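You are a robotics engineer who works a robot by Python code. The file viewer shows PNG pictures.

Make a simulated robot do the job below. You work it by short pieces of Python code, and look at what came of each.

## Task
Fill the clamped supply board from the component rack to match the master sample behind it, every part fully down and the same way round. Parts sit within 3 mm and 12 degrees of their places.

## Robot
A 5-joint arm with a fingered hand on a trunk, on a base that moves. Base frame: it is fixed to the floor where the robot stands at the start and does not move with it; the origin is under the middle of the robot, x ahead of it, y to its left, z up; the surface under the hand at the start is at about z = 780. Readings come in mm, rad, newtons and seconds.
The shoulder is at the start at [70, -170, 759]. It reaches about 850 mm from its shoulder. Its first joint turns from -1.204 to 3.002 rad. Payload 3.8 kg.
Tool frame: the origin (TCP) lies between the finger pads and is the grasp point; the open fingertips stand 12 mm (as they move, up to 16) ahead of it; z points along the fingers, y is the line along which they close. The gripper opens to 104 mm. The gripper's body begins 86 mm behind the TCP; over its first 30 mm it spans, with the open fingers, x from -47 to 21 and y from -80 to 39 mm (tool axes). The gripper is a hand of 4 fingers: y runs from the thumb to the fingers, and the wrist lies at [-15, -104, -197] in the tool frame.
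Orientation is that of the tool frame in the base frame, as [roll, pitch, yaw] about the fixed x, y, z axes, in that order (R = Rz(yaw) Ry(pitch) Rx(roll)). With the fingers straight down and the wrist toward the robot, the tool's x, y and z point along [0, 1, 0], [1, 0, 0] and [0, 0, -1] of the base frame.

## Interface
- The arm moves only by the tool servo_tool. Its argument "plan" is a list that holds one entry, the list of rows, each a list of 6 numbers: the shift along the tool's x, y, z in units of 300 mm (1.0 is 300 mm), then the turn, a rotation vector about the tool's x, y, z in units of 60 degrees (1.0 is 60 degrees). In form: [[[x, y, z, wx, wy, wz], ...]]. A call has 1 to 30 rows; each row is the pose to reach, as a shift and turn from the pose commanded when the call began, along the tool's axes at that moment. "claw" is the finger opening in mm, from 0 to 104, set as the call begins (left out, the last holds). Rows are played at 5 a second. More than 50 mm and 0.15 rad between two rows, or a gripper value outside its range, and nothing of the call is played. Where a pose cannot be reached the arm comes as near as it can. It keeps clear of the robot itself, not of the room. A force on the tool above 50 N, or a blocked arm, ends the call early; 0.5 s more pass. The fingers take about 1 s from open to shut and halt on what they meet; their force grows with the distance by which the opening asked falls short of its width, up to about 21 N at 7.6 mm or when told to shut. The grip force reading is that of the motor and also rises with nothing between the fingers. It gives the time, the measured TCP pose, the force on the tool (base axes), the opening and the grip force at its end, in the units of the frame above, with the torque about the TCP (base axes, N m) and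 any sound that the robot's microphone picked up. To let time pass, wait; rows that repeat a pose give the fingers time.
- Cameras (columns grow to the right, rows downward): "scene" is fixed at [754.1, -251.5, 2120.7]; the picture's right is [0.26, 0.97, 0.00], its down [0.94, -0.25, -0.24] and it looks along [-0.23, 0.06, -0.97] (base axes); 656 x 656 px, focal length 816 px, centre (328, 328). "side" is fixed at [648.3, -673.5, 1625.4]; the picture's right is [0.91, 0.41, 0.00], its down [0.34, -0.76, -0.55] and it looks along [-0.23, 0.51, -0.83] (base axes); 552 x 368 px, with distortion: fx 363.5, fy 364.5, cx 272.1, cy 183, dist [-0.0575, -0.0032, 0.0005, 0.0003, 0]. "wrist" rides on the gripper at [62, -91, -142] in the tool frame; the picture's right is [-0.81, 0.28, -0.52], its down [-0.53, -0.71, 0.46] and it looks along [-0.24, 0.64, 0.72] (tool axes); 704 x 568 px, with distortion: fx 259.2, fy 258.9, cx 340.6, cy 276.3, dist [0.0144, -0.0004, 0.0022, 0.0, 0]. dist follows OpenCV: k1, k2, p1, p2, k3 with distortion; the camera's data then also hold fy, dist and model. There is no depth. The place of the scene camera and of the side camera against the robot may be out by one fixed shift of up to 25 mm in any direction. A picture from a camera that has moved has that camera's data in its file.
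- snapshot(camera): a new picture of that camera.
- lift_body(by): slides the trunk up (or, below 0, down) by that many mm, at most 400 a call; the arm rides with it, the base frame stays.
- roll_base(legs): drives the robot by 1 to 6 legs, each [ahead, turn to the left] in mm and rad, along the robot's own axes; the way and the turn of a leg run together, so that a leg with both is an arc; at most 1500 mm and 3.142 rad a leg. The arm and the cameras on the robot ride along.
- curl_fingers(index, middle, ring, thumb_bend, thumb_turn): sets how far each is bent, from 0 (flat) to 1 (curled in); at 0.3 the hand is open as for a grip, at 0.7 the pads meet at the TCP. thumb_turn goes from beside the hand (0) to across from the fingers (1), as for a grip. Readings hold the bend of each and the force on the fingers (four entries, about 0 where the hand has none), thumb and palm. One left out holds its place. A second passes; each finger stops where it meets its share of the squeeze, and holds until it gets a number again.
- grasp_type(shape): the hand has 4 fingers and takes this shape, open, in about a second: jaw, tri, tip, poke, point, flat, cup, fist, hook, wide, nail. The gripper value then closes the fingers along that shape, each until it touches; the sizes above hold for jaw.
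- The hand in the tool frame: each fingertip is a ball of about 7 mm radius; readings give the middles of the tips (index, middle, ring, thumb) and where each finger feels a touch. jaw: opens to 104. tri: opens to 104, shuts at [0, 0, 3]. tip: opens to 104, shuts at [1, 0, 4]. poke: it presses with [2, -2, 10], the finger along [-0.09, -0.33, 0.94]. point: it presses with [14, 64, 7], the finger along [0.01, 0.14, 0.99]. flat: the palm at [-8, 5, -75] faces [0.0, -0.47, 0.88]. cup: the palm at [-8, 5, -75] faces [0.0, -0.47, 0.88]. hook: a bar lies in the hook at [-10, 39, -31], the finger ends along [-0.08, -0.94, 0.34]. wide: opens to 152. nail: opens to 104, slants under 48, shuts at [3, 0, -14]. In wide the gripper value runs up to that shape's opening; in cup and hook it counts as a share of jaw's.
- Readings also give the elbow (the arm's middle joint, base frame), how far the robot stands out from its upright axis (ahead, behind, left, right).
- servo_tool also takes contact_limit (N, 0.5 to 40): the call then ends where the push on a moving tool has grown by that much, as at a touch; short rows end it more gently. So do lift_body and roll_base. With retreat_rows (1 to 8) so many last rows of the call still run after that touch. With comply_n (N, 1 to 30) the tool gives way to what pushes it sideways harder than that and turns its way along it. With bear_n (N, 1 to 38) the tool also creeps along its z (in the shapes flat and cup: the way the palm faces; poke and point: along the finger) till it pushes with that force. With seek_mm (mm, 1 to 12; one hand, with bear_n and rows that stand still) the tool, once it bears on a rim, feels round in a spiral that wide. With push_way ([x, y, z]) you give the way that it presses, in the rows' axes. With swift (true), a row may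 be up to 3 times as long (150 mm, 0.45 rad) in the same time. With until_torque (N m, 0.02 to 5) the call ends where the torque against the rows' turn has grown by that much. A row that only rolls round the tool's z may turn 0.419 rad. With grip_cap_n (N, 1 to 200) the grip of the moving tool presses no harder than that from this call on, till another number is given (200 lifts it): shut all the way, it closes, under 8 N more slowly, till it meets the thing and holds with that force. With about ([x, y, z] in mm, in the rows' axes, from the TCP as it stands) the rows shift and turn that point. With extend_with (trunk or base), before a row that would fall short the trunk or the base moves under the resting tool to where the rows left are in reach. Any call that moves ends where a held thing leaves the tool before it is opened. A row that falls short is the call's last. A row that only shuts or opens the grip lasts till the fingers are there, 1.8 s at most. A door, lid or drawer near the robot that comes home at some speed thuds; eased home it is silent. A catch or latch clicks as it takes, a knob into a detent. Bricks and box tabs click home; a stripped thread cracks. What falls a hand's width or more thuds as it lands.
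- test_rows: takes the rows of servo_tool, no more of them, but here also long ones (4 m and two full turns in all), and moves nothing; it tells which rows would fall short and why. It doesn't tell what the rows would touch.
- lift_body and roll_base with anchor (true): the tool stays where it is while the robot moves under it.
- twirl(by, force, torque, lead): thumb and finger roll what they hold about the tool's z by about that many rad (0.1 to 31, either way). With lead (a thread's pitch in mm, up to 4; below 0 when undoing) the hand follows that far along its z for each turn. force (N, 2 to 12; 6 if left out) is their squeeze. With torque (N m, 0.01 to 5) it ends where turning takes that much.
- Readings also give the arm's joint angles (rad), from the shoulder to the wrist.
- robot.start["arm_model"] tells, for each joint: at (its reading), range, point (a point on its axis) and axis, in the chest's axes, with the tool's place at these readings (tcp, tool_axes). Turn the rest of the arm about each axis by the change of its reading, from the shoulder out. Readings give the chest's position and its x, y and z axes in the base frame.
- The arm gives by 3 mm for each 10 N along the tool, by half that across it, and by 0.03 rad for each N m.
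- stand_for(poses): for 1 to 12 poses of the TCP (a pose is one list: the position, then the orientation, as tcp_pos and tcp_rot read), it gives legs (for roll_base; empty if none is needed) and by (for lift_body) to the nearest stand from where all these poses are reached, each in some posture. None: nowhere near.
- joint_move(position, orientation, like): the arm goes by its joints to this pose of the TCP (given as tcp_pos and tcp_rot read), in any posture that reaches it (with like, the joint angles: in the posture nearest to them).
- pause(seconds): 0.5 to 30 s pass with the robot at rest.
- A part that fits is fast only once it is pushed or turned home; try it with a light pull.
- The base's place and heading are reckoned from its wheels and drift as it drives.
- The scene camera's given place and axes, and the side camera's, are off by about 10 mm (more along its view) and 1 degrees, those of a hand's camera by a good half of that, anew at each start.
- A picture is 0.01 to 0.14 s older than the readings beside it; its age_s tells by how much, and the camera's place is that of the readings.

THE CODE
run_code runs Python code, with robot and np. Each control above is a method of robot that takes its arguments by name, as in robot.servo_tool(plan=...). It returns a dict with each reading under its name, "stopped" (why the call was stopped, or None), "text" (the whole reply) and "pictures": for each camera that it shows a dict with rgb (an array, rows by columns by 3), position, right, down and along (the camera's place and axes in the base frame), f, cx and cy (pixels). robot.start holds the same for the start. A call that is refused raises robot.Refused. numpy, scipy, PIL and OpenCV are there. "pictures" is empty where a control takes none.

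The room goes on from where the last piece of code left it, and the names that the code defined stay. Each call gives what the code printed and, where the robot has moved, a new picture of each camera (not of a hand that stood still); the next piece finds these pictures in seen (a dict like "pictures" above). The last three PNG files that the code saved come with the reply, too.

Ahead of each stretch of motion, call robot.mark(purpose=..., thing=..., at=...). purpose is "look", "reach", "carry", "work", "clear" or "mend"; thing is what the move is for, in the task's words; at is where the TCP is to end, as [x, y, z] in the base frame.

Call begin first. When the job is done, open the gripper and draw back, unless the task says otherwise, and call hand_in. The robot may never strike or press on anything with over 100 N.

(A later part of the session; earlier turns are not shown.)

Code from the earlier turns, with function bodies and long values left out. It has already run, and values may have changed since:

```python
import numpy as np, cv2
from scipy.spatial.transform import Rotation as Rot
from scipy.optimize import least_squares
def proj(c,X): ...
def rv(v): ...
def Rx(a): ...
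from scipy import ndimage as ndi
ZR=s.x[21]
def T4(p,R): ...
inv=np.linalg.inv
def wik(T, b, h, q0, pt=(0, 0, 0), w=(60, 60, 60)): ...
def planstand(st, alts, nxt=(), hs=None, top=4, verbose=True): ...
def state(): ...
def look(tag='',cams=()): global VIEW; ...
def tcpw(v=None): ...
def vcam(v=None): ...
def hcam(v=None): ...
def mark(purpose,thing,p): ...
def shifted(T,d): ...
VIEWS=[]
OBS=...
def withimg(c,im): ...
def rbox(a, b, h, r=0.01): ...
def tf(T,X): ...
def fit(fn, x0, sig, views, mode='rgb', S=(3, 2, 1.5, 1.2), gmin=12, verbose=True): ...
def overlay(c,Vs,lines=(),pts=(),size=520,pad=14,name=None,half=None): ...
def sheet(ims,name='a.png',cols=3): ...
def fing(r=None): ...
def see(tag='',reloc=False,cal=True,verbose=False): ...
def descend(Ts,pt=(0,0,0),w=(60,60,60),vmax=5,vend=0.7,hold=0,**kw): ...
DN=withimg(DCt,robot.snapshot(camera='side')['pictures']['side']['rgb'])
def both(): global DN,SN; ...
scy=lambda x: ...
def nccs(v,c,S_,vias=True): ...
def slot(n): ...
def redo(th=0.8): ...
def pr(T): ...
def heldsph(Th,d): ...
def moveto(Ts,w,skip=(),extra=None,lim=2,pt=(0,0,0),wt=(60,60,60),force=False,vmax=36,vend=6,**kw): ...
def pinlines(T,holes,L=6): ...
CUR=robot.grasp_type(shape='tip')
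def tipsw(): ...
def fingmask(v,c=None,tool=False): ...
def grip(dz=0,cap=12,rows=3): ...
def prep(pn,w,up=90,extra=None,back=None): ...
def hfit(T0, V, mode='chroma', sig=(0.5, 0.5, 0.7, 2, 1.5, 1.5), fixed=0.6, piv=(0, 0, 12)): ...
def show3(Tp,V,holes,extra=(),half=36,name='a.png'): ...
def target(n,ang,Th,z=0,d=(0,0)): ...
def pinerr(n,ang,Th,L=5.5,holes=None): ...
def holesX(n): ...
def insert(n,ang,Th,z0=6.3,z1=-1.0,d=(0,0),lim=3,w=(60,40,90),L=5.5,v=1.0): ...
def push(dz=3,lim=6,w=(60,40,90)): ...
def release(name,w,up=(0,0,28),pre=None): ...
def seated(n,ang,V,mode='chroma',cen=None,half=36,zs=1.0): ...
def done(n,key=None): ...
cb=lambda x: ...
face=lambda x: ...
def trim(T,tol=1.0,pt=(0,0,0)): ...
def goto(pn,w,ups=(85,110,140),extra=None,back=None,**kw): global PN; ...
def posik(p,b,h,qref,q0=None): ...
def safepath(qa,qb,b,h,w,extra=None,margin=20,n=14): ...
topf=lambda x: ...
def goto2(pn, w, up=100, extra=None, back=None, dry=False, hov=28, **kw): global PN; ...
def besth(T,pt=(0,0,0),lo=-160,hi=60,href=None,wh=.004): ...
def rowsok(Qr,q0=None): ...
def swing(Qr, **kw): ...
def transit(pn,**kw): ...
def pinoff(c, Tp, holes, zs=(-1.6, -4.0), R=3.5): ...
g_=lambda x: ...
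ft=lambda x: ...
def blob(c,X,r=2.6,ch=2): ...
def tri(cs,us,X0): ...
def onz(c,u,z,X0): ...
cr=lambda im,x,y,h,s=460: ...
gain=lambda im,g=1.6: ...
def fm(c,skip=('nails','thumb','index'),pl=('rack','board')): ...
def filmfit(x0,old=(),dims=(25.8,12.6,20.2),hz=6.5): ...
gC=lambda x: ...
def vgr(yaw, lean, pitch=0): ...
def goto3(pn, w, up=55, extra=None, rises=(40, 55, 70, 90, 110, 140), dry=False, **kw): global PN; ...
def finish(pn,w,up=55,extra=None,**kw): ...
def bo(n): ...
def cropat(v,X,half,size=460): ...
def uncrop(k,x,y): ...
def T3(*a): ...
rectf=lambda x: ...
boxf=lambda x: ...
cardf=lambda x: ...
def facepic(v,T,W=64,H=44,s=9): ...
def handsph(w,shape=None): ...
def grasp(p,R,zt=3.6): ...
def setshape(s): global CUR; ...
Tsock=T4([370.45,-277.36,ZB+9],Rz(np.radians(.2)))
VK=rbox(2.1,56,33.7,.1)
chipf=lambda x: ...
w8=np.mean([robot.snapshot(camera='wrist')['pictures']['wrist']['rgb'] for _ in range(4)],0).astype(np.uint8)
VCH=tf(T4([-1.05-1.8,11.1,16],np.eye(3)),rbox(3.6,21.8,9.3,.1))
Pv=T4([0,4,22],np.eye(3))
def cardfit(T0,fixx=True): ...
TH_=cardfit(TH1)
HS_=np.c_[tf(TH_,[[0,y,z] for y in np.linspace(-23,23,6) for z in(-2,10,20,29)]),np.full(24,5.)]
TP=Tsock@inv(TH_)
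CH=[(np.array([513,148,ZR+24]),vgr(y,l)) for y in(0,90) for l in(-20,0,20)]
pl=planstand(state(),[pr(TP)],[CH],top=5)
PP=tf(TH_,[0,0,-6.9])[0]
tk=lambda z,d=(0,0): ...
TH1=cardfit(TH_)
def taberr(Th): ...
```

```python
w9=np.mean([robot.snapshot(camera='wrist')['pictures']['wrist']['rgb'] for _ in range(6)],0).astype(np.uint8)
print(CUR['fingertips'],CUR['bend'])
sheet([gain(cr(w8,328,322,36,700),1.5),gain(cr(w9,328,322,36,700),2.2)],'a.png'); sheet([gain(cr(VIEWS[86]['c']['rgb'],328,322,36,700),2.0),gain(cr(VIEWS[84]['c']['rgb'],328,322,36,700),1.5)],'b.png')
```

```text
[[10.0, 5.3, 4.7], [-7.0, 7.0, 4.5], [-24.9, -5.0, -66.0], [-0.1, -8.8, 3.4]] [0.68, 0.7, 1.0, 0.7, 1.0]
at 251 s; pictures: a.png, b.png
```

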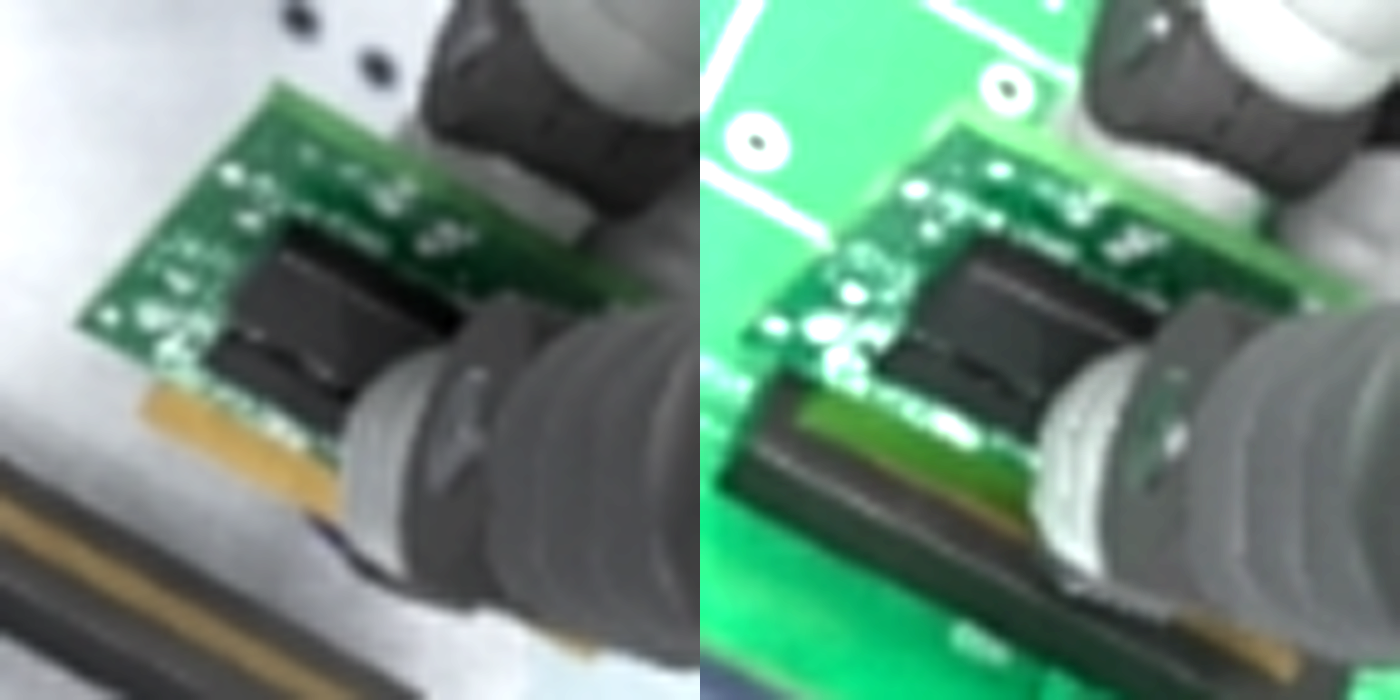

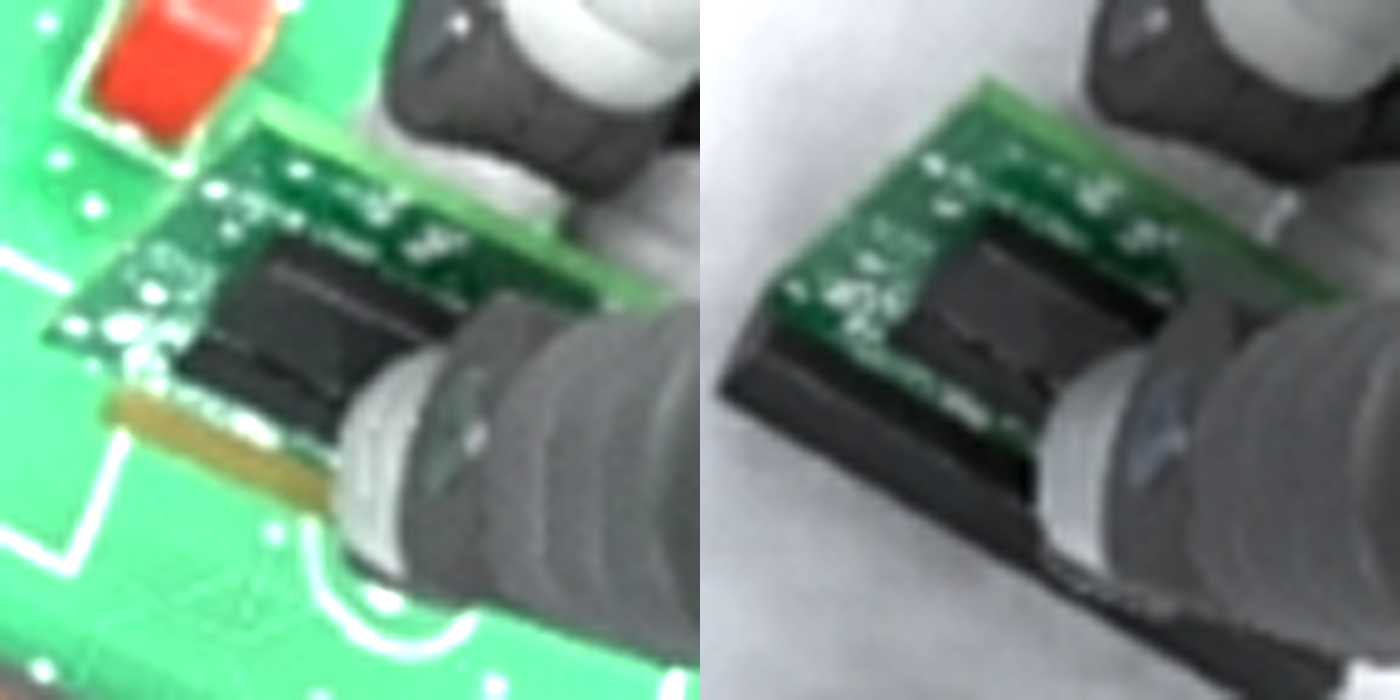

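```python
uc=lambda p:np.array([292,286])+(np.array(p,float)+.5)*72/700-.5
A85=[(232,173),(249,219),(108,315),(181,281),(153,316),(308,153),(394,196),(440,240),(290,438)]; A87=[(215,189),(232,231),(73,326),(153,293),(123,326),(299,169),(381,208),(432,245),(261,430)]
hc=hcam(); T85=TH_.copy()
XP=np.array([np.r_[-1.05,least_squares(lambda z:proj(hc,tf(T85,np.r_[-1.05,z]))[0]-uc(p),[15,20]).x] for p in A85])
g=lambda x:T85@Pv@T4(x[:3],rv(np.radians(x[3:6])))@inv(Pv)
def res(x): return np.r_[((proj(hc,tf(g(x),XP))-uc(A87))/.25).ravel(),((proj(hc,tf(g(x),[[-1,20,-6.9],[-1.05,28,0],[-1.05,28,33.7]]))-uc([(99,419),(43,338),(259,123)]))/.4).ravel(),(x[0]+.05)/.3,x[1:3]/2]
s_=least_squares(res,np.zeros(6),loss='soft_l1'); print(s_.x.round(2),np.abs(s_.fun).max().round(1),np.sqrt(np.diag(inv(s_.jac.T@s_.jac))).round(2)); TH1=g(s_.x); taberr(TH1)
print(tf(inv(TH1),[t for t in CUR['touch'] if t]).round(2))
TH2=cardfit(TH1); taberr(TH2); Tw=tcpw(); sh=[VK,VCH,rbox(2.0,40,6.9,.1)-[0,0,6.9]]
c87=withimg(vcam(),gain(w9,1.8)); c86=withimg(vcam(VIEWS[86]),gain(VIEWS[86]['c']['rgb'],1.6))
sheet([overlay(c87,[tf(Tw@TH2,v) for v in sh],half=50,size=700),overlay(c86,[tf(tcpw(VIEWS[86])@TH2,v) for v in sh],half=50,size=700)])
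```

```text
[-0.06  1.33  0.08  3.15  0.18  6.7 ] 1.7 [0.28 0.15 0.52 0.27 0.32 0.72]
tab corners vs slot [[-2.52, 4.22, 4.24], [2.15, 4.55, 1.95]] rot [ 3.3 -0.6  6.7]
[[ 0.61 11.94 18.85]
 [ 1.08 -4.96 20.8 ]
 [-4.44  4.32 21.49]]
fit [ 0.   -0.74 -0.56  1.44  1.93 -0.54 40.    6.9 ] +- [0.   0.11 0.16 0.38 0.24 0.51 0.   0.  ] n 78 med 0.14
tab corners vs slot [[-3.32, 4.12, 4.09], [0.97, 4.48, 0.81]] rot [4.6 1.5 6.2]
at 251 s; pictures: a.png
```

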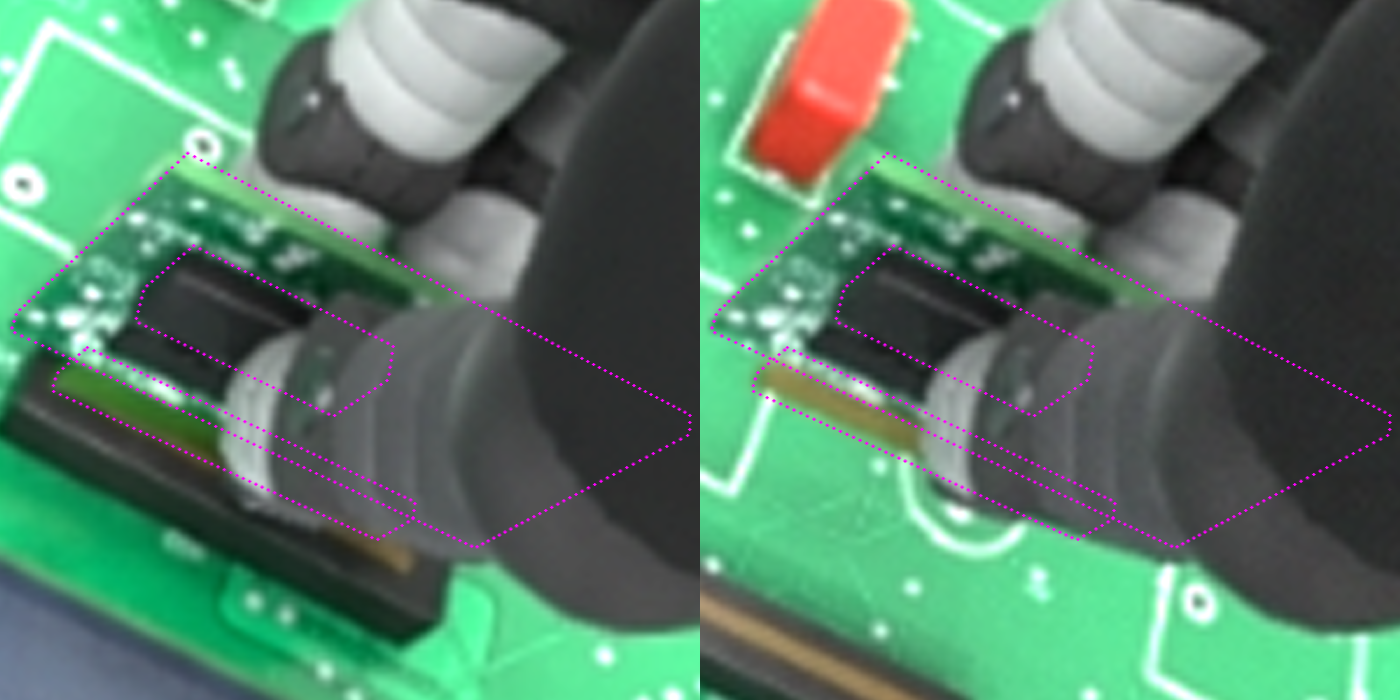

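```python
TH_=TH1; CN=np.array([0,20,-6.9]); PP=tf(TH_,CN)[0]
def tkc(z,tilt=-2.5,d=(0,0),Th=None):
    # leading (+Y) corner z over the slot's top
    R=Rx(np.radians(tilt)); return Tsock@T4(np.array([d[0],20+d[1],z])-R@CN,R)@inv(TH_ if Th is None else Th)
st=state()
for tl in(-2.5,0,2):
    for dh in(-60,-40,-20,0,20,40,60):
        q,e,a=wik(tkc(0,tl),st[:3],st[3]+dh,st[4:],pt=PP,w=(30,60,120)); print(tl,dh,a.round(1),end=' | ')
    print()
```

```text
-2.5 -60 [-4.4 -3.7 -0.1] | -2.5 -40 [-2.5 -2.6 -0. ] | -2.5 -20 [-1.  -1.3 -0. ] | -2.5 0 [0.1 0.1 0. ] | -2.5 20 [0.9 1.5 0. ] | -2.5 40 [1.6 2.9 0. ] | -2.5 60 [2.3 4.3 0. ] | 
0 -60 [-4.  -4.5 -0.1] | 0 -40 [-2.1 -3.2 -0.1] | 0 -20 [-0.9 -1.7 -0. ] | 0 0 [-0.1 -0.2 -0. ] | 0 20 [0.5 1.3 0. ] | 0 40 [1.  2.7 0. ] | 0 60 [1.5 4.1 0. ] | 
2 -60 [-2.8 -5.1 -0.1] | 2 -40 [-1.3 -3.5 -0.1] | 2 -20 [-0.6 -2.  -0. ] | 2 0 [-0.1 -0.4 -0. ] | 2 20 [0.3 1.1 0. ] | 2 40 [0.6 2.6 0. ] | 2 60 [1.  3.9 0.1] |
at 251 s; pictures: none, as the robot has not moved
```

```python
src='''
def cardphoto(T0,img,show=True):
    # align the card's face with its picture over the rack (view 85); the depth comes from the finger touches
    hc=hcam(); yy,zz=np.meshgrid(np.arange(-4,27.1,.5),np.arange(1,32.6,.5)); X=np.c_[np.full(yy.size,-1.05),yy.ravel(),zz.ravel()]
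    u=proj(hc,tf(T85,X)); m=np.zeros((568,704),np.uint8); cv2.fillPoly(m,[np.array([(325,335),(328,322),(340,314),(358,314),(375,300),(420,300),(420,380),(324,350)])],1)
    X=X[m[u[:,1].round().astype(int),u[:,0].round().astype(int)]==0]
    def hp(im): g=np.log(im.astype(np.float32).mean(2)+12); return cv2.GaussianBlur(g,(0,0),.6)-cv2.GaussianBlur(g,(0,0),2.2)
    sm=lambda g,u:ndi.map_coordinates(g,[u[:,1],u[:,0]],order=3)
    ref=sm(hp(w8),proj(hc,tf(T85,X))); ref=(ref-ref.mean())/ref.std(); G=hp(img); g=lambda x:T0@Pv@T4(x[:3],rv(np.radians(x[3:6])))@inv(Pv)
    tc=tf(inv(T0),[t for t in CUR['touch'] if t]); xt=((tc[0,0]+tc[1,0])/2+tc[2,0])/2+1.8
    def f(x): v=sm(G,proj(hc,tf(g(x),X))); return np.r_[((v-v.mean())/v.std()-ref)*.35,(x[0]-xt)/.25,x[1:3]/2]
    s_=least_squares(f,np.zeros(6),diff_step=None,x_scale=1,jac='3-point'); print('photo',s_.x.round(2),'+-',np.sqrt(np.diag(inv(s_.jac.T@s_.jac))).round(2),'ncc',round(1-np.mean((s_.fun[:-3]/.35)**2)/2,2))
    T=g(s_.x)
    if show: overlay(withimg(vcam(),gain(img,1.8)),[tf(tcpw()@T,v) for v in (VK,rbox(2.0,40,6.9,.1)-[0,0,6.9])],half=46,size=800,name='a.png')
    return T
def wavg(n=5): return np.mean([robot.snapshot(camera='wrist')['pictures']['wrist']['rgb'] for _ in range(n)],0).astype(np.uint8)
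'''
exec(src); open('lib7.py','a').write(src)
TH_=cardphoto(TH_,w9,show=False); taberr(TH_); PP=tf(TH_,CN)[0]
descend([tkc(5,d=(0,-.7)),tkc(2.5,d=(0,-.7))],pt=PP,w=(30,60,120),vmax=4,vend=1,contact_limit=3)
see('card corner over'); TH1=cardphoto(TH_,wavg()); taberr(TH1)
```

```text
photo [-0.01  0.01  0.03  0.13  0.47  0.07] +- [0.24 0.18 0.44 0.39 0.28 0.66] ncc 0.88
tab corners vs slot [[-2.79, 4.25, 4.3], [1.93, 4.61, 1.93]] rot [ 3.4 -0.1  6.8]
goal err [ 0. -0.  0.] deg [0.3 0.5 0. ] q [-0.22  0.71  1.52 -1.39  1.73]
t=253.6 stop=None tcp [ 370.1 -274.9  845.1] F [-0.6, 0.2, -0.2] w 0.0 g 16.2 h 1387.2 q [-0.22  0.71  1.52 -1.39  1.72] []
  ff [10.0, 6.9, 0.0, 0.0, 16.9, 0.1] tips [10.0, 5.3, 4.7] [1.5, -8.7, 3.7] touch [[8.6, 0.7, 4.6], [-9.0, 3.6, 2.7], None, [1.4, -4.0, 3.1]] meanF None
view 88 28 holes; tcp [ 369.6  -273.5   844.52]
photo [-0.15 -0.01  0.11 -0.54 -0.31 -1.43] +- [0.24 0.18 0.43 0.4  0.28 0.66] ncc 0.89
tab corners vs slot [[0.59, -1.19, 3.01], [-0.27, -1.12, 5.25]] rot [-3.2  0.1 -1.2]
at 254 s; pictures: scene, wrist, side, a.png
```

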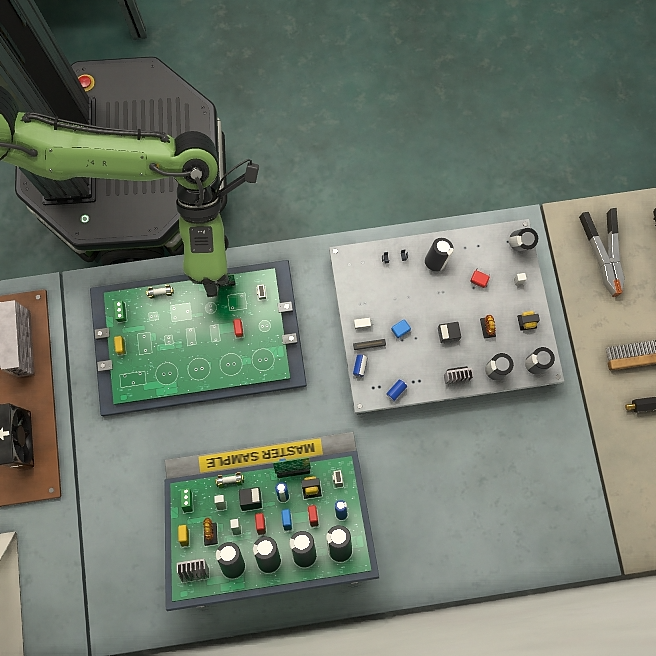

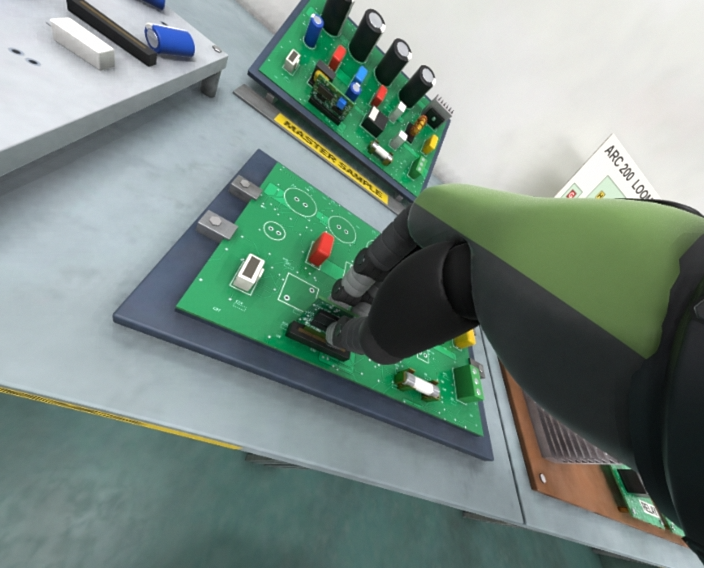

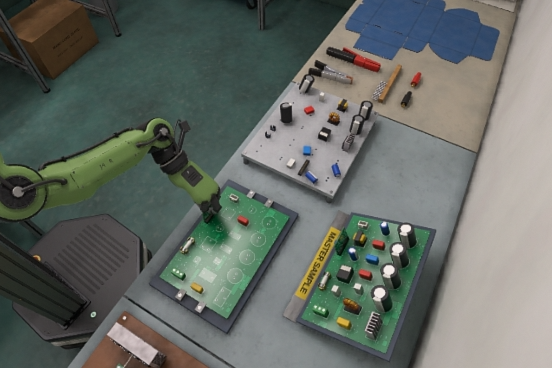

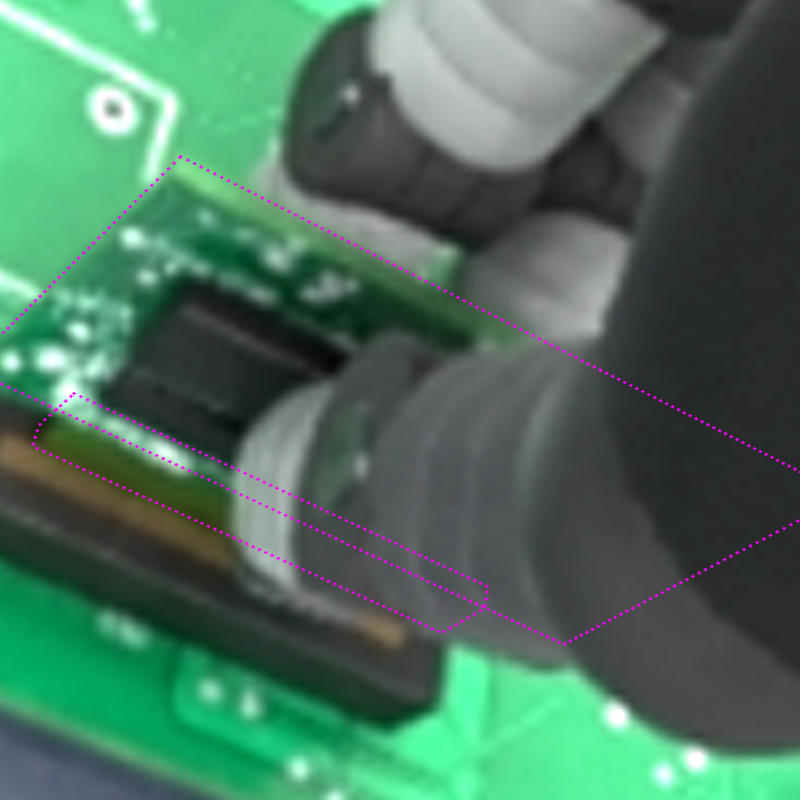

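```python
TH_=TH1; PP=tf(TH_,CN)[0]; mark('work','daughter card',(Tsock@inv(TH_))[:3,3])
descend([tkc(1.5,-3,d=(0,-.6)),tkc(-2.0,-3,d=(0,-.6))],pt=PP,w=(30,60,120),vmax=1.0,vend=.7,hold=1,contact_limit=2.5)
see('card corner in'); TH1=cardphoto(TH_,wavg()); taberr(TH1); taberr(TH_)
```

```text
goal err [ 0. -0.  0.] deg [0.2 0.4 0. ] q [-0.23  0.71  1.51 -1.36  1.71]
t=255.9 stop=stopped in row 9: the force on the tool changed by as much as was asked; the commanded pose now lies on the row's line, as far along as the tool got tcp [ 368.  -273.2  840.9] F [-0.8, -0.7, 0.6] w 0.0 g 15.7 h 1387.2 q [-0.23  0.71  1.51 -1.36  1.71] [('stopped in row 9', "the force on the tool changed by as much as was asked; the commanded pose now lies on the row's line, as far along as the tool got")]
  ff [9.7, 7.4, 0.0, 0.1, 17.1, 0.0] tips [10.0, 5.3, 4.7] [1.5, -8.7, 3.7] touch [[8.6, 1.6, 4.8], [-9.5, 2.8, 3.1], None, [1.1, -3.4, 2.9]] meanF None
view 89 27 holes; tcp [ 369.35 -272.63  840.76]
photo [ 0.26 -0.14 -0.27 -0.3   0.16  0.43] +- [0.24 0.17 0.43 0.4  0.28 0.66] ncc 0.89
tab corners vs slot [[0.0, -0.31, -0.95], [0.18, -0.25, 1.11]] rot [-3.   0.4  0.3]
tab corners vs slot [[-0.06, -0.0, -0.61], [-0.18, 0.04, 1.25]] rot [-2.7  0.3 -0.2]
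at 256 s; pictures: scene, wrist, side, a.png
```

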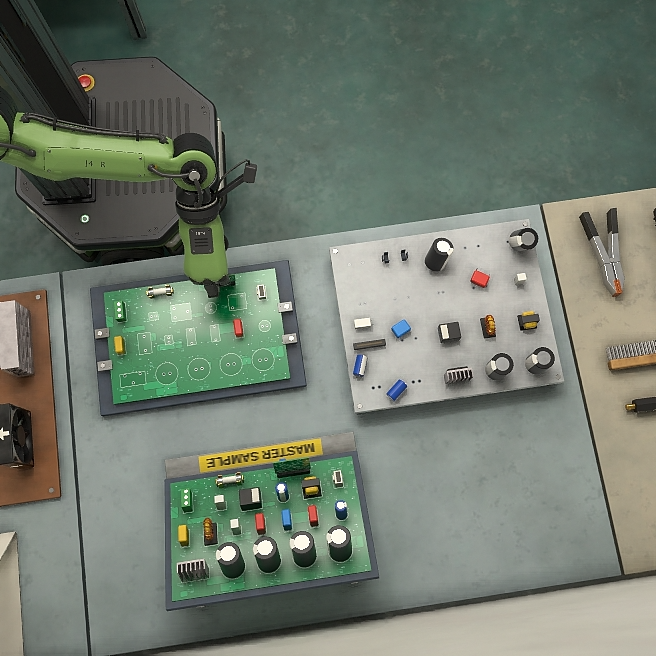

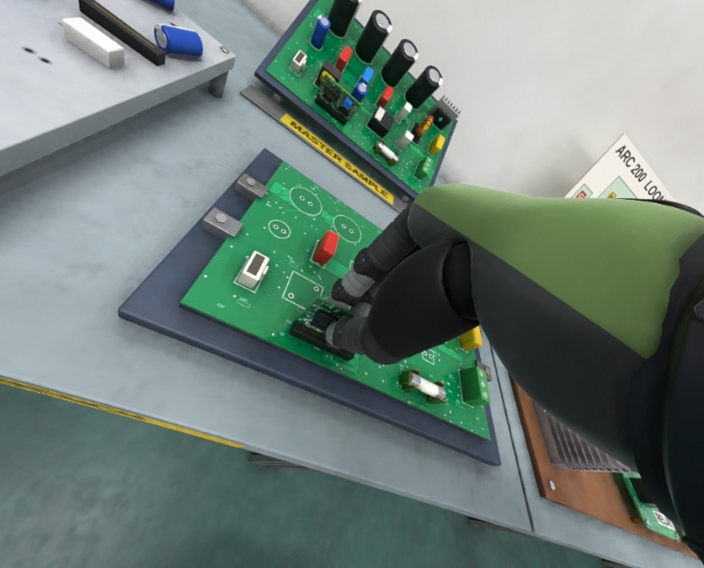

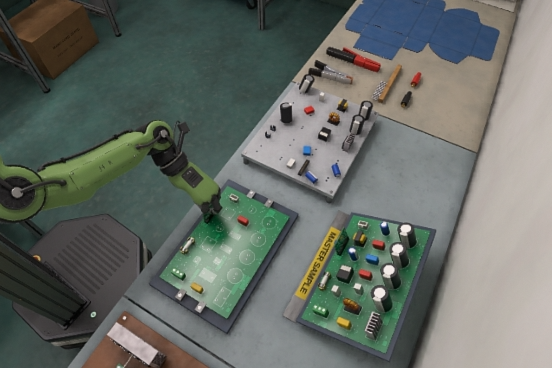

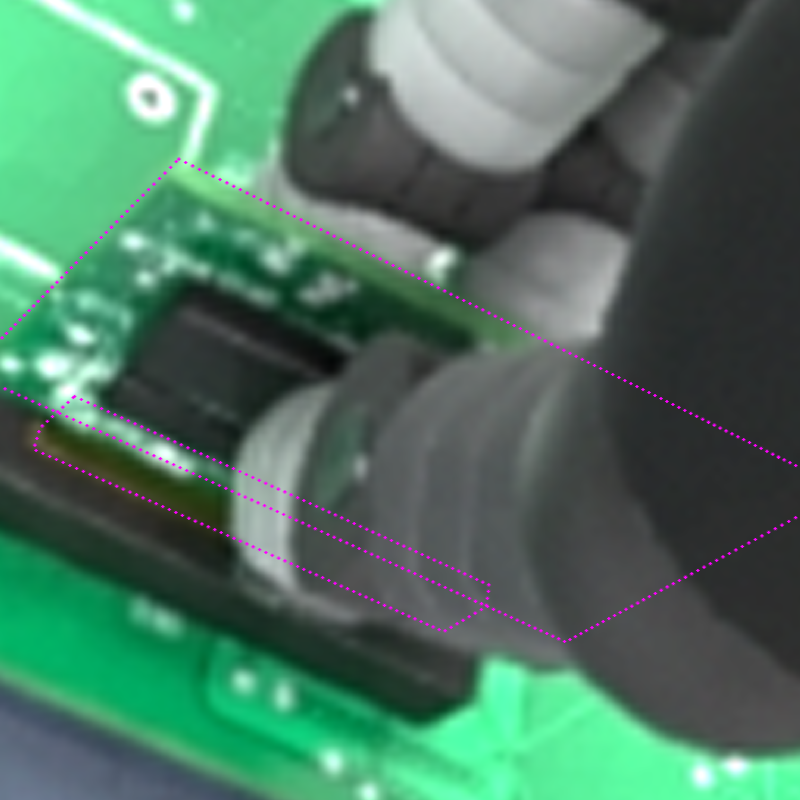

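```python
TH_=TH_@Pv@T4([.13,-.07,-.13],rv(np.radians([-.15,.1,.2])))@inv(Pv); PP=tf(TH_,CN)[0]
descend([tkc(-2.5,-2),tkc(-4.5,-.5),tkc(-8,0)],pt=PP,w=(30,60,120),vmax=1.0,vend=.8,hold=1,contact_limit=6)
see('card push'); TH1=cardphoto(TH_,wavg()); taberr(TH1); taberr(TH_)
```

```text
goal err [ 0. -0.  0.] deg [0.2 0.6 0. ] q [-0.26  0.71  1.5  -1.29  1.77]
t=258.4 stop=stopped in row 10: the force on the tool changed by as much as was asked; the commanded pose now lies on the row's line, as far along as the tool got tcp [ 369.1 -272.8  837.5] F [0.8, 0.0, 0.2] w 0.0 g 15.4 h 1387.1 q [-0.26  0.72  1.52 -1.32  1.76] [('stopped in row 10', "the force on the tool changed by as much as was asked; the commanded pose now lies on the row's line, as far along as the tool got")]
  ff [9.7, 7.8, 0.0, 0.1, 17.2, 0.0] tips [10.0, 5.3, 4.7] [0.4, -9.1, 3.2] touch [[8.3, 0.0, 5.4], [-7.9, 3.3, 2.4], None, [1.0, -4.0, 2.8]] meanF None
view 90 28 holes; tcp [ 368.89 -273.01  838.68]
photo [-0.35 -0.02  0.64 -2.01 -0.73  0.35] +- [0.24 0.17 0.43 0.38 0.29 0.63] ncc 0.88
tab corners vs slot [[-0.55, -0.18, -2.06], [-0.23, -0.15, -0.44]] rot [-2.3 -0.4  0.5]
tab corners vs slot [[-0.48, 0.86, -2.17], [-0.4, 0.86, -1.95]] rot [-0.3  0.3  0.1]
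at 258 s; pictures: scene, wrist, side, a.png
```

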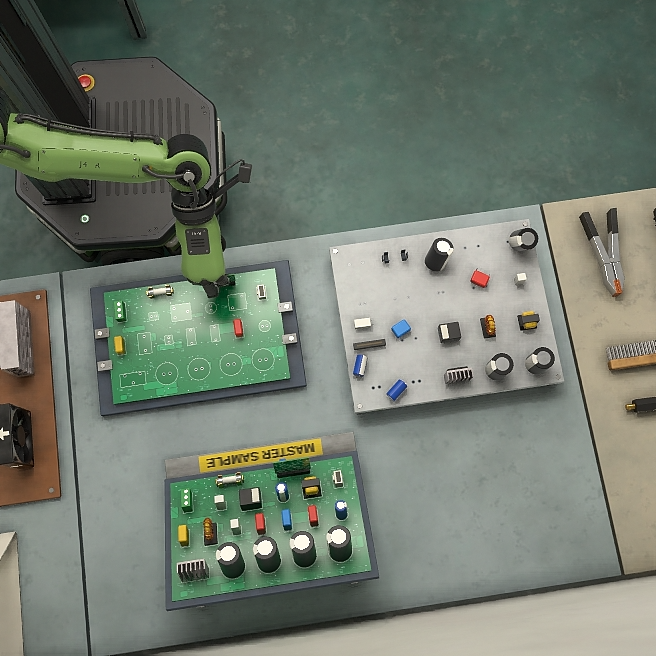

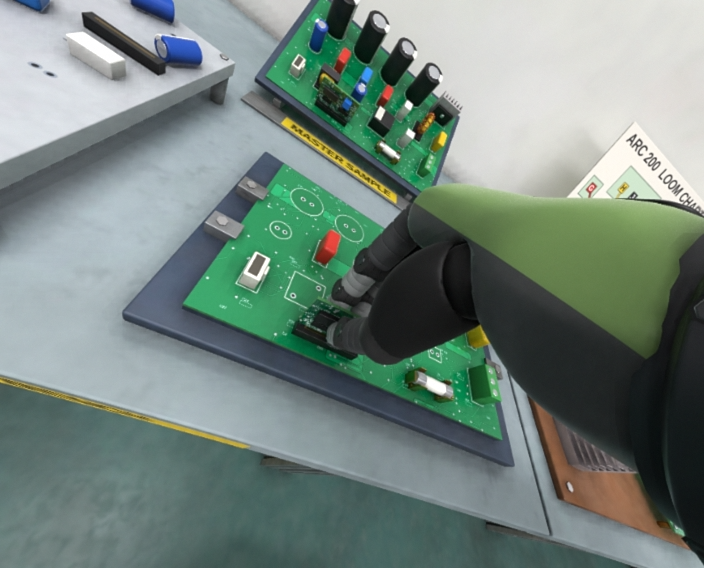

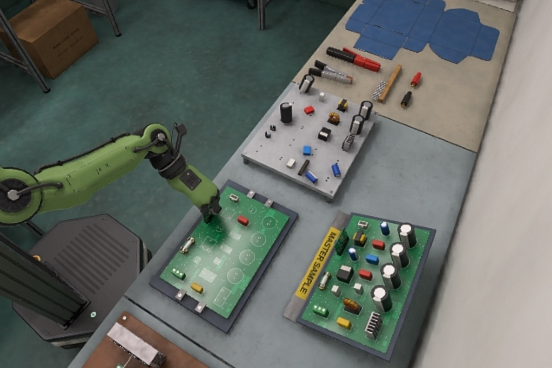

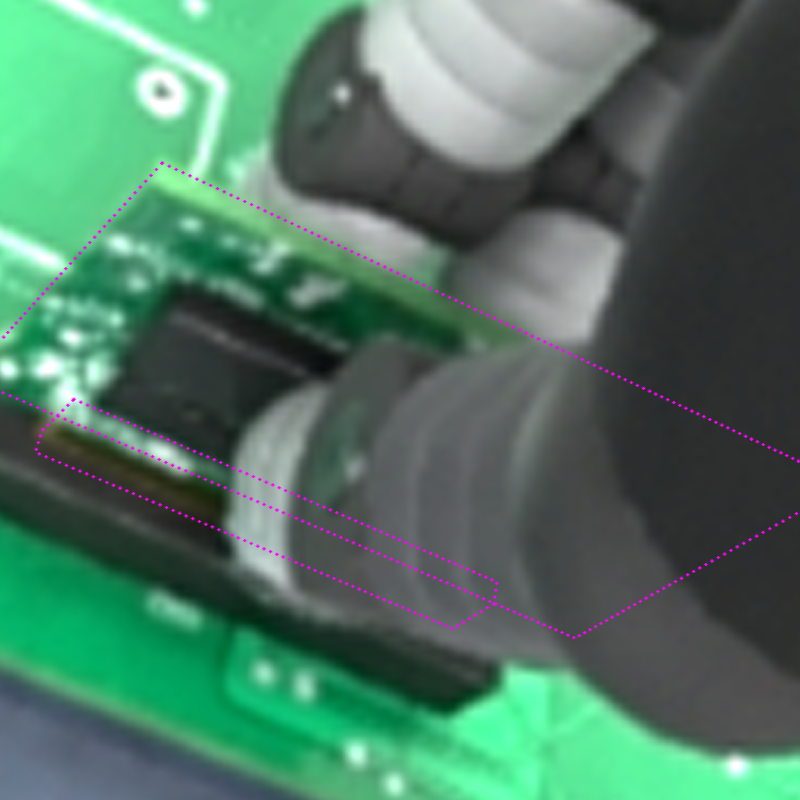

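```python
TH_=TH1; PP=tf(TH_,CN)[0]
descend([tkc(-2.6,0,d=(-.35,-.35)),tkc(-8.5,0,d=(-.35,-.35))],pt=PP,w=(60,60,120),vmax=1.0,vend=.8,hold=1,contact_limit=12)
print([k for k in CUR if k not in robot.start],CUR['text'][-200:] if 'heard' in CUR['text'] else '')
see('card push2'); TH1=cardphoto(TH_,wavg()); taberr(TH1); taberr(TH_)
```

```text
goal err [-0.  0. -0.] deg [-0.  -0.1 -0. ] q [-0.28  0.72  1.51 -1.27  1.8 ]
t=261.4 stop=None tcp [ 368.3 -274.4  834.4] F [-0.5, 0.7, 8.4] w 0.0 g 15.4 h 1388.0 q [-0.28  0.72  1.52 -1.27  1.81] [('heard', 'snap')]
  ff [9.9, 9.0, 0.1, 0.0, 18.7, 0.1] tips [10.0, 5.3, 4.7] [0.8, -9.1, 2.5] touch [[8.9, 0.6, 5.1], [-7.4, 3.3, 2.8], None, [1.8, -4.0, 2.9]] meanF None
['touch', "joints allow a turn about the tool's z of", 'heard'] , -517.8, 1.337]
stands out: [387.0, 272.0, 309.0, 583.0]
chest position: [-264.1, -517.1, 1388.0]
chest axes: [[0.2351, 0.972, 0.0005], [-0.972, 0.2351, -0.0008], [-0.0009, -0.0003, 1.0]]
heard: snap
view 91 25 holes; tcp [ 368.52 -273.47  834.8 ]
photo [ 0.18  0.11  0.03 -1.81 -0.64 -0.12] +- [0.24 0.16 0.45 0.37 0.29 0.64] ncc 0.88
tab corners vs slot [[-0.35, -0.12, -5.7], [-0.37, -0.1, -4.55]] rot [-1.6 -0.9 -0. ]
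tab corners vs slot [[-0.89, 0.69, -5.24], [-0.82, 0.69, -5.36]] rot [ 0.2 -0.3  0.1]
at 261 s; pictures: scene, wrist, side, a.png
```

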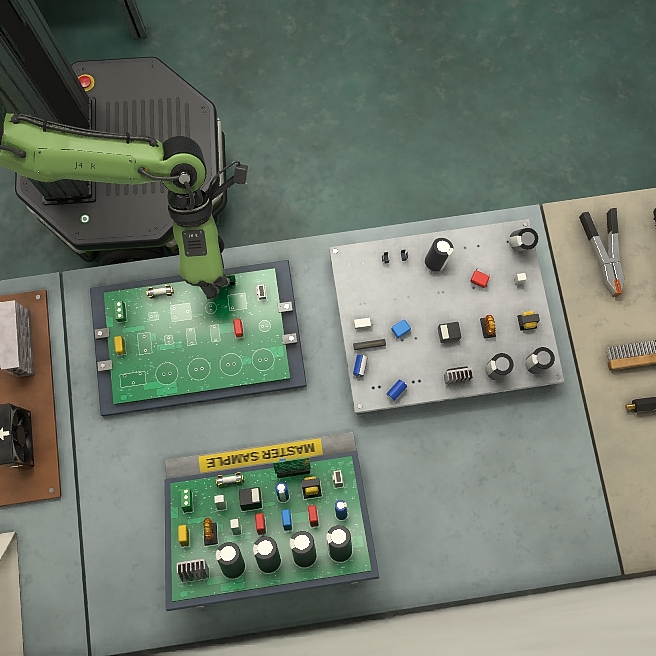

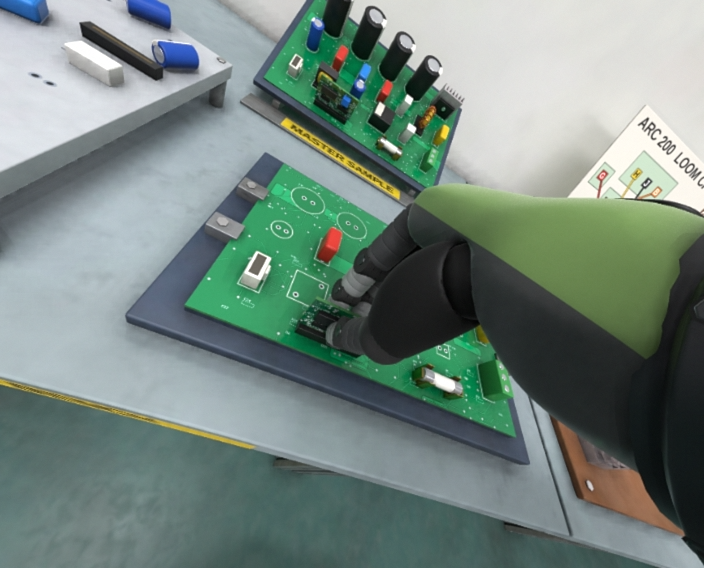

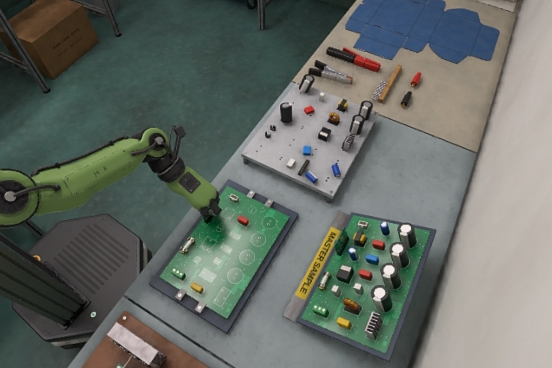

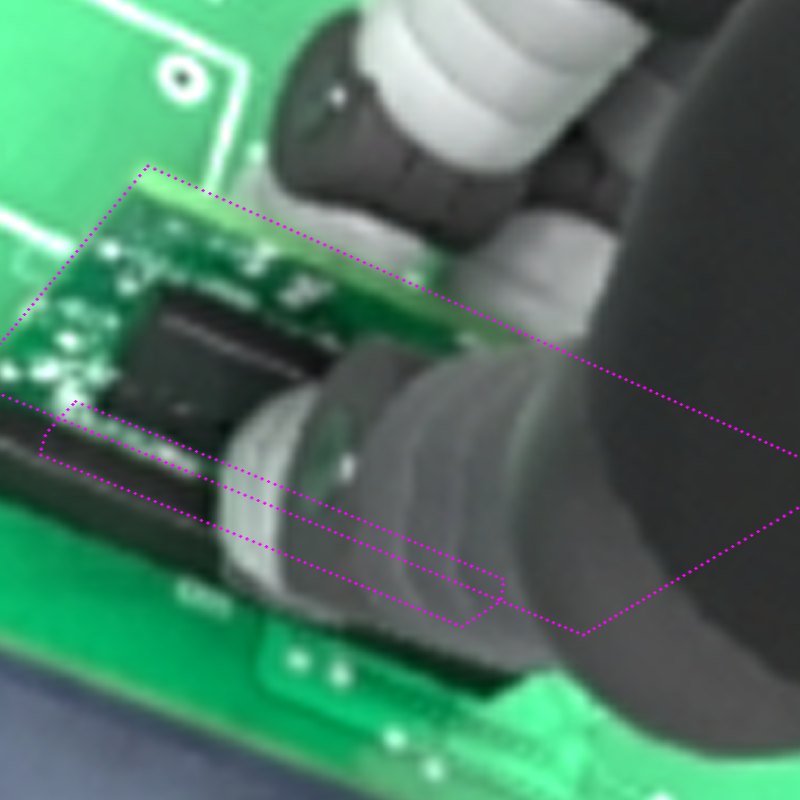

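```python
T0=tcpw(); descend([shifted(T0,[0,-.6,-4.5])],pt=(0,0,3.6),vmax=1.0,vend=.8,hold=1,contact_limit=12)
see('card push3'); TH2=cardphoto(TH1,wavg()); taberr(TH2); taberr(TH1)
```

```text
goal err [ 0. -0.  0.] deg [0.  0.3 0. ] q [-0.27  0.71  1.5  -1.26  1.8 ]
t=263.1 stop=None tcp [ 366.6 -273.8  832.1] F [-0.1, -1.2, 17.9] w 0.0 g 15.7 h 1386.9 q [-0.27  0.72  1.51 -1.26  1.81] []
  ff [11.4, 10.2, 0.0, 0.0, 20.0, 0.0] tips [9.2, 4.8, 3.7] [0.2, -8.9, 2.9] touch [[9.2, 1.0, 4.9], [-9.2, 1.9, 3.4], None, [0.1, -5.2, 2.8]] meanF None
view 92 25 holes; tcp [ 367.28 -273.69  832.58]
photo [-0.96 -0.47  1.8   1.42 -4.14 -0.39] +- [0.24 0.14 0.45 0.34 0.25 0.59] ncc 0.84
tab corners vs slot [[-0.52, 0.15, -5.54], [-0.73, 0.15, -5.64]] rot [ 0.1 -4.9 -0.3]
tab corners vs slot [[-1.71, -0.13, -7.83], [-1.7, -0.12, -6.94]] rot [-1.3 -0.7  0. ]
at 263 s; pictures: scene, wrist, side, a.png
```

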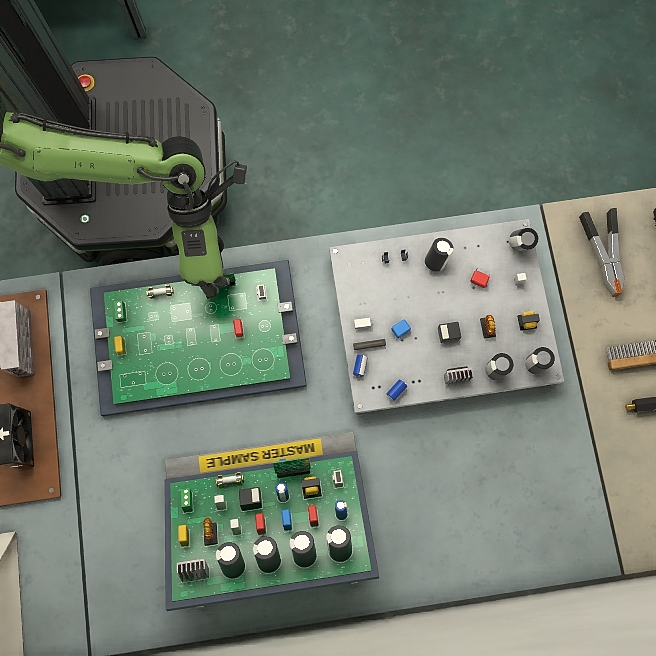

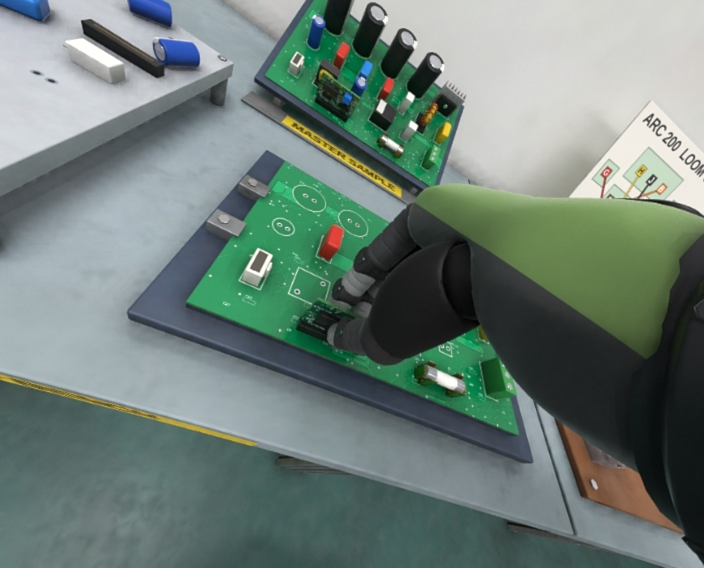

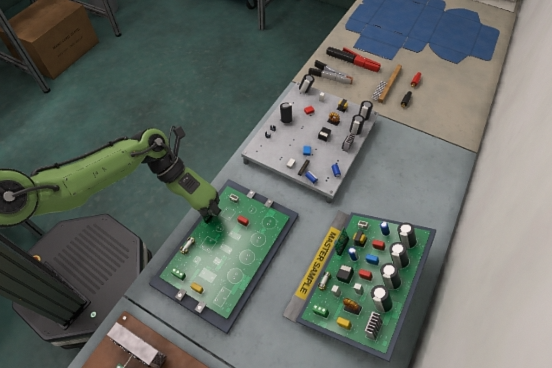

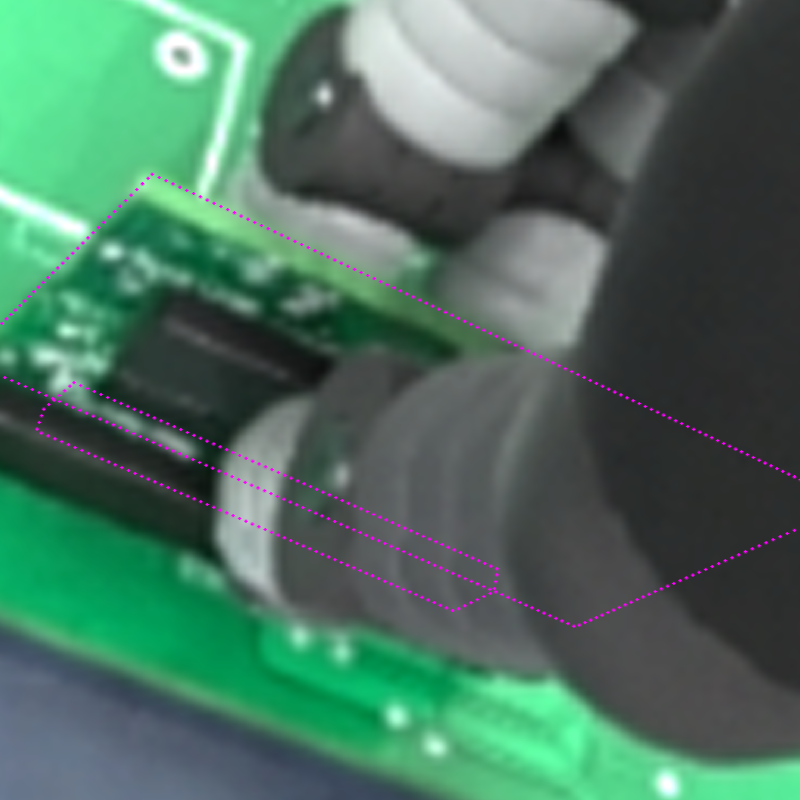

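```python
T0=tcpw(); descend([shifted(T0,[0.6,0,4.0])],pt=(0,0,3.6),vmax=2.0,vend=1.5)
release('daughter card',22,up=(0,0,34),pre=2.0); OBS['B_card']=bo('card'); both()
gk=lambda x:Tsock@T4(x[:3],rv(np.radians(x[3:])))
x=fit(lambda x:[tf(gk(x),v) for v in(VK,VCH)],np.zeros(6),[0,.4,2,2,4,0],[(vcam(),fingmask(VIEW),1)],mode='rgb',gmin=8)
sheet([overlay(withimg(vcam(),gain(wavg(),1.6)),[tf(gk(x),VK),tf(Tsock@T4([0,0,-9],np.eye(3)),rbox(9.6,52,9,.1))],half=44,size=700),overlay(DN,[tf(gk(x),VK)],half=18,size=700)])
```

```text
goal err [-0.  0. -0.] deg [-0.  -0.3 -0. ] q [-0.28  0.72  1.52 -1.27  1.81]
t=263.9 stop=None tcp [ 367.3 -274.2  832.9] F [0.1, 1.4, 9.1] w 0.0 g 16.2 h 1387.4 q [-0.28  0.72  1.52 -1.26  1.81] []
  ff [10.1, 9.0, 0.0, 0.0, 18.8, 0.1] tips [9.2, 4.8, 3.7] [-1.1, -8.7, 3.1] touch [[9.0, 1.2, 4.3], [-9.3, 2.3, 2.9], None, [-0.9, -4.6, 3.2]] meanF None
t=266.0 stop=None tcp [ 370.1 -276.5  867.4] F [-0.3, -0.6, 0.8] w 23.2 g 0.0 h 1387.2 q [-0.32  0.78  1.64 -1.37  1.85] []
pose still settling [ 0.992  1.04  -2.924]
view 93 33 holes; tcp [ 370.65 -275.73  866.01]
fit [ 0.   -0.66 -0.84  0.59 -0.32  0.  ] +- [0.   0.23 0.14 0.48 0.24 0.  ] n 70 med 0.11
at 266 s; pictures: scene, wrist, side, a.png
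```

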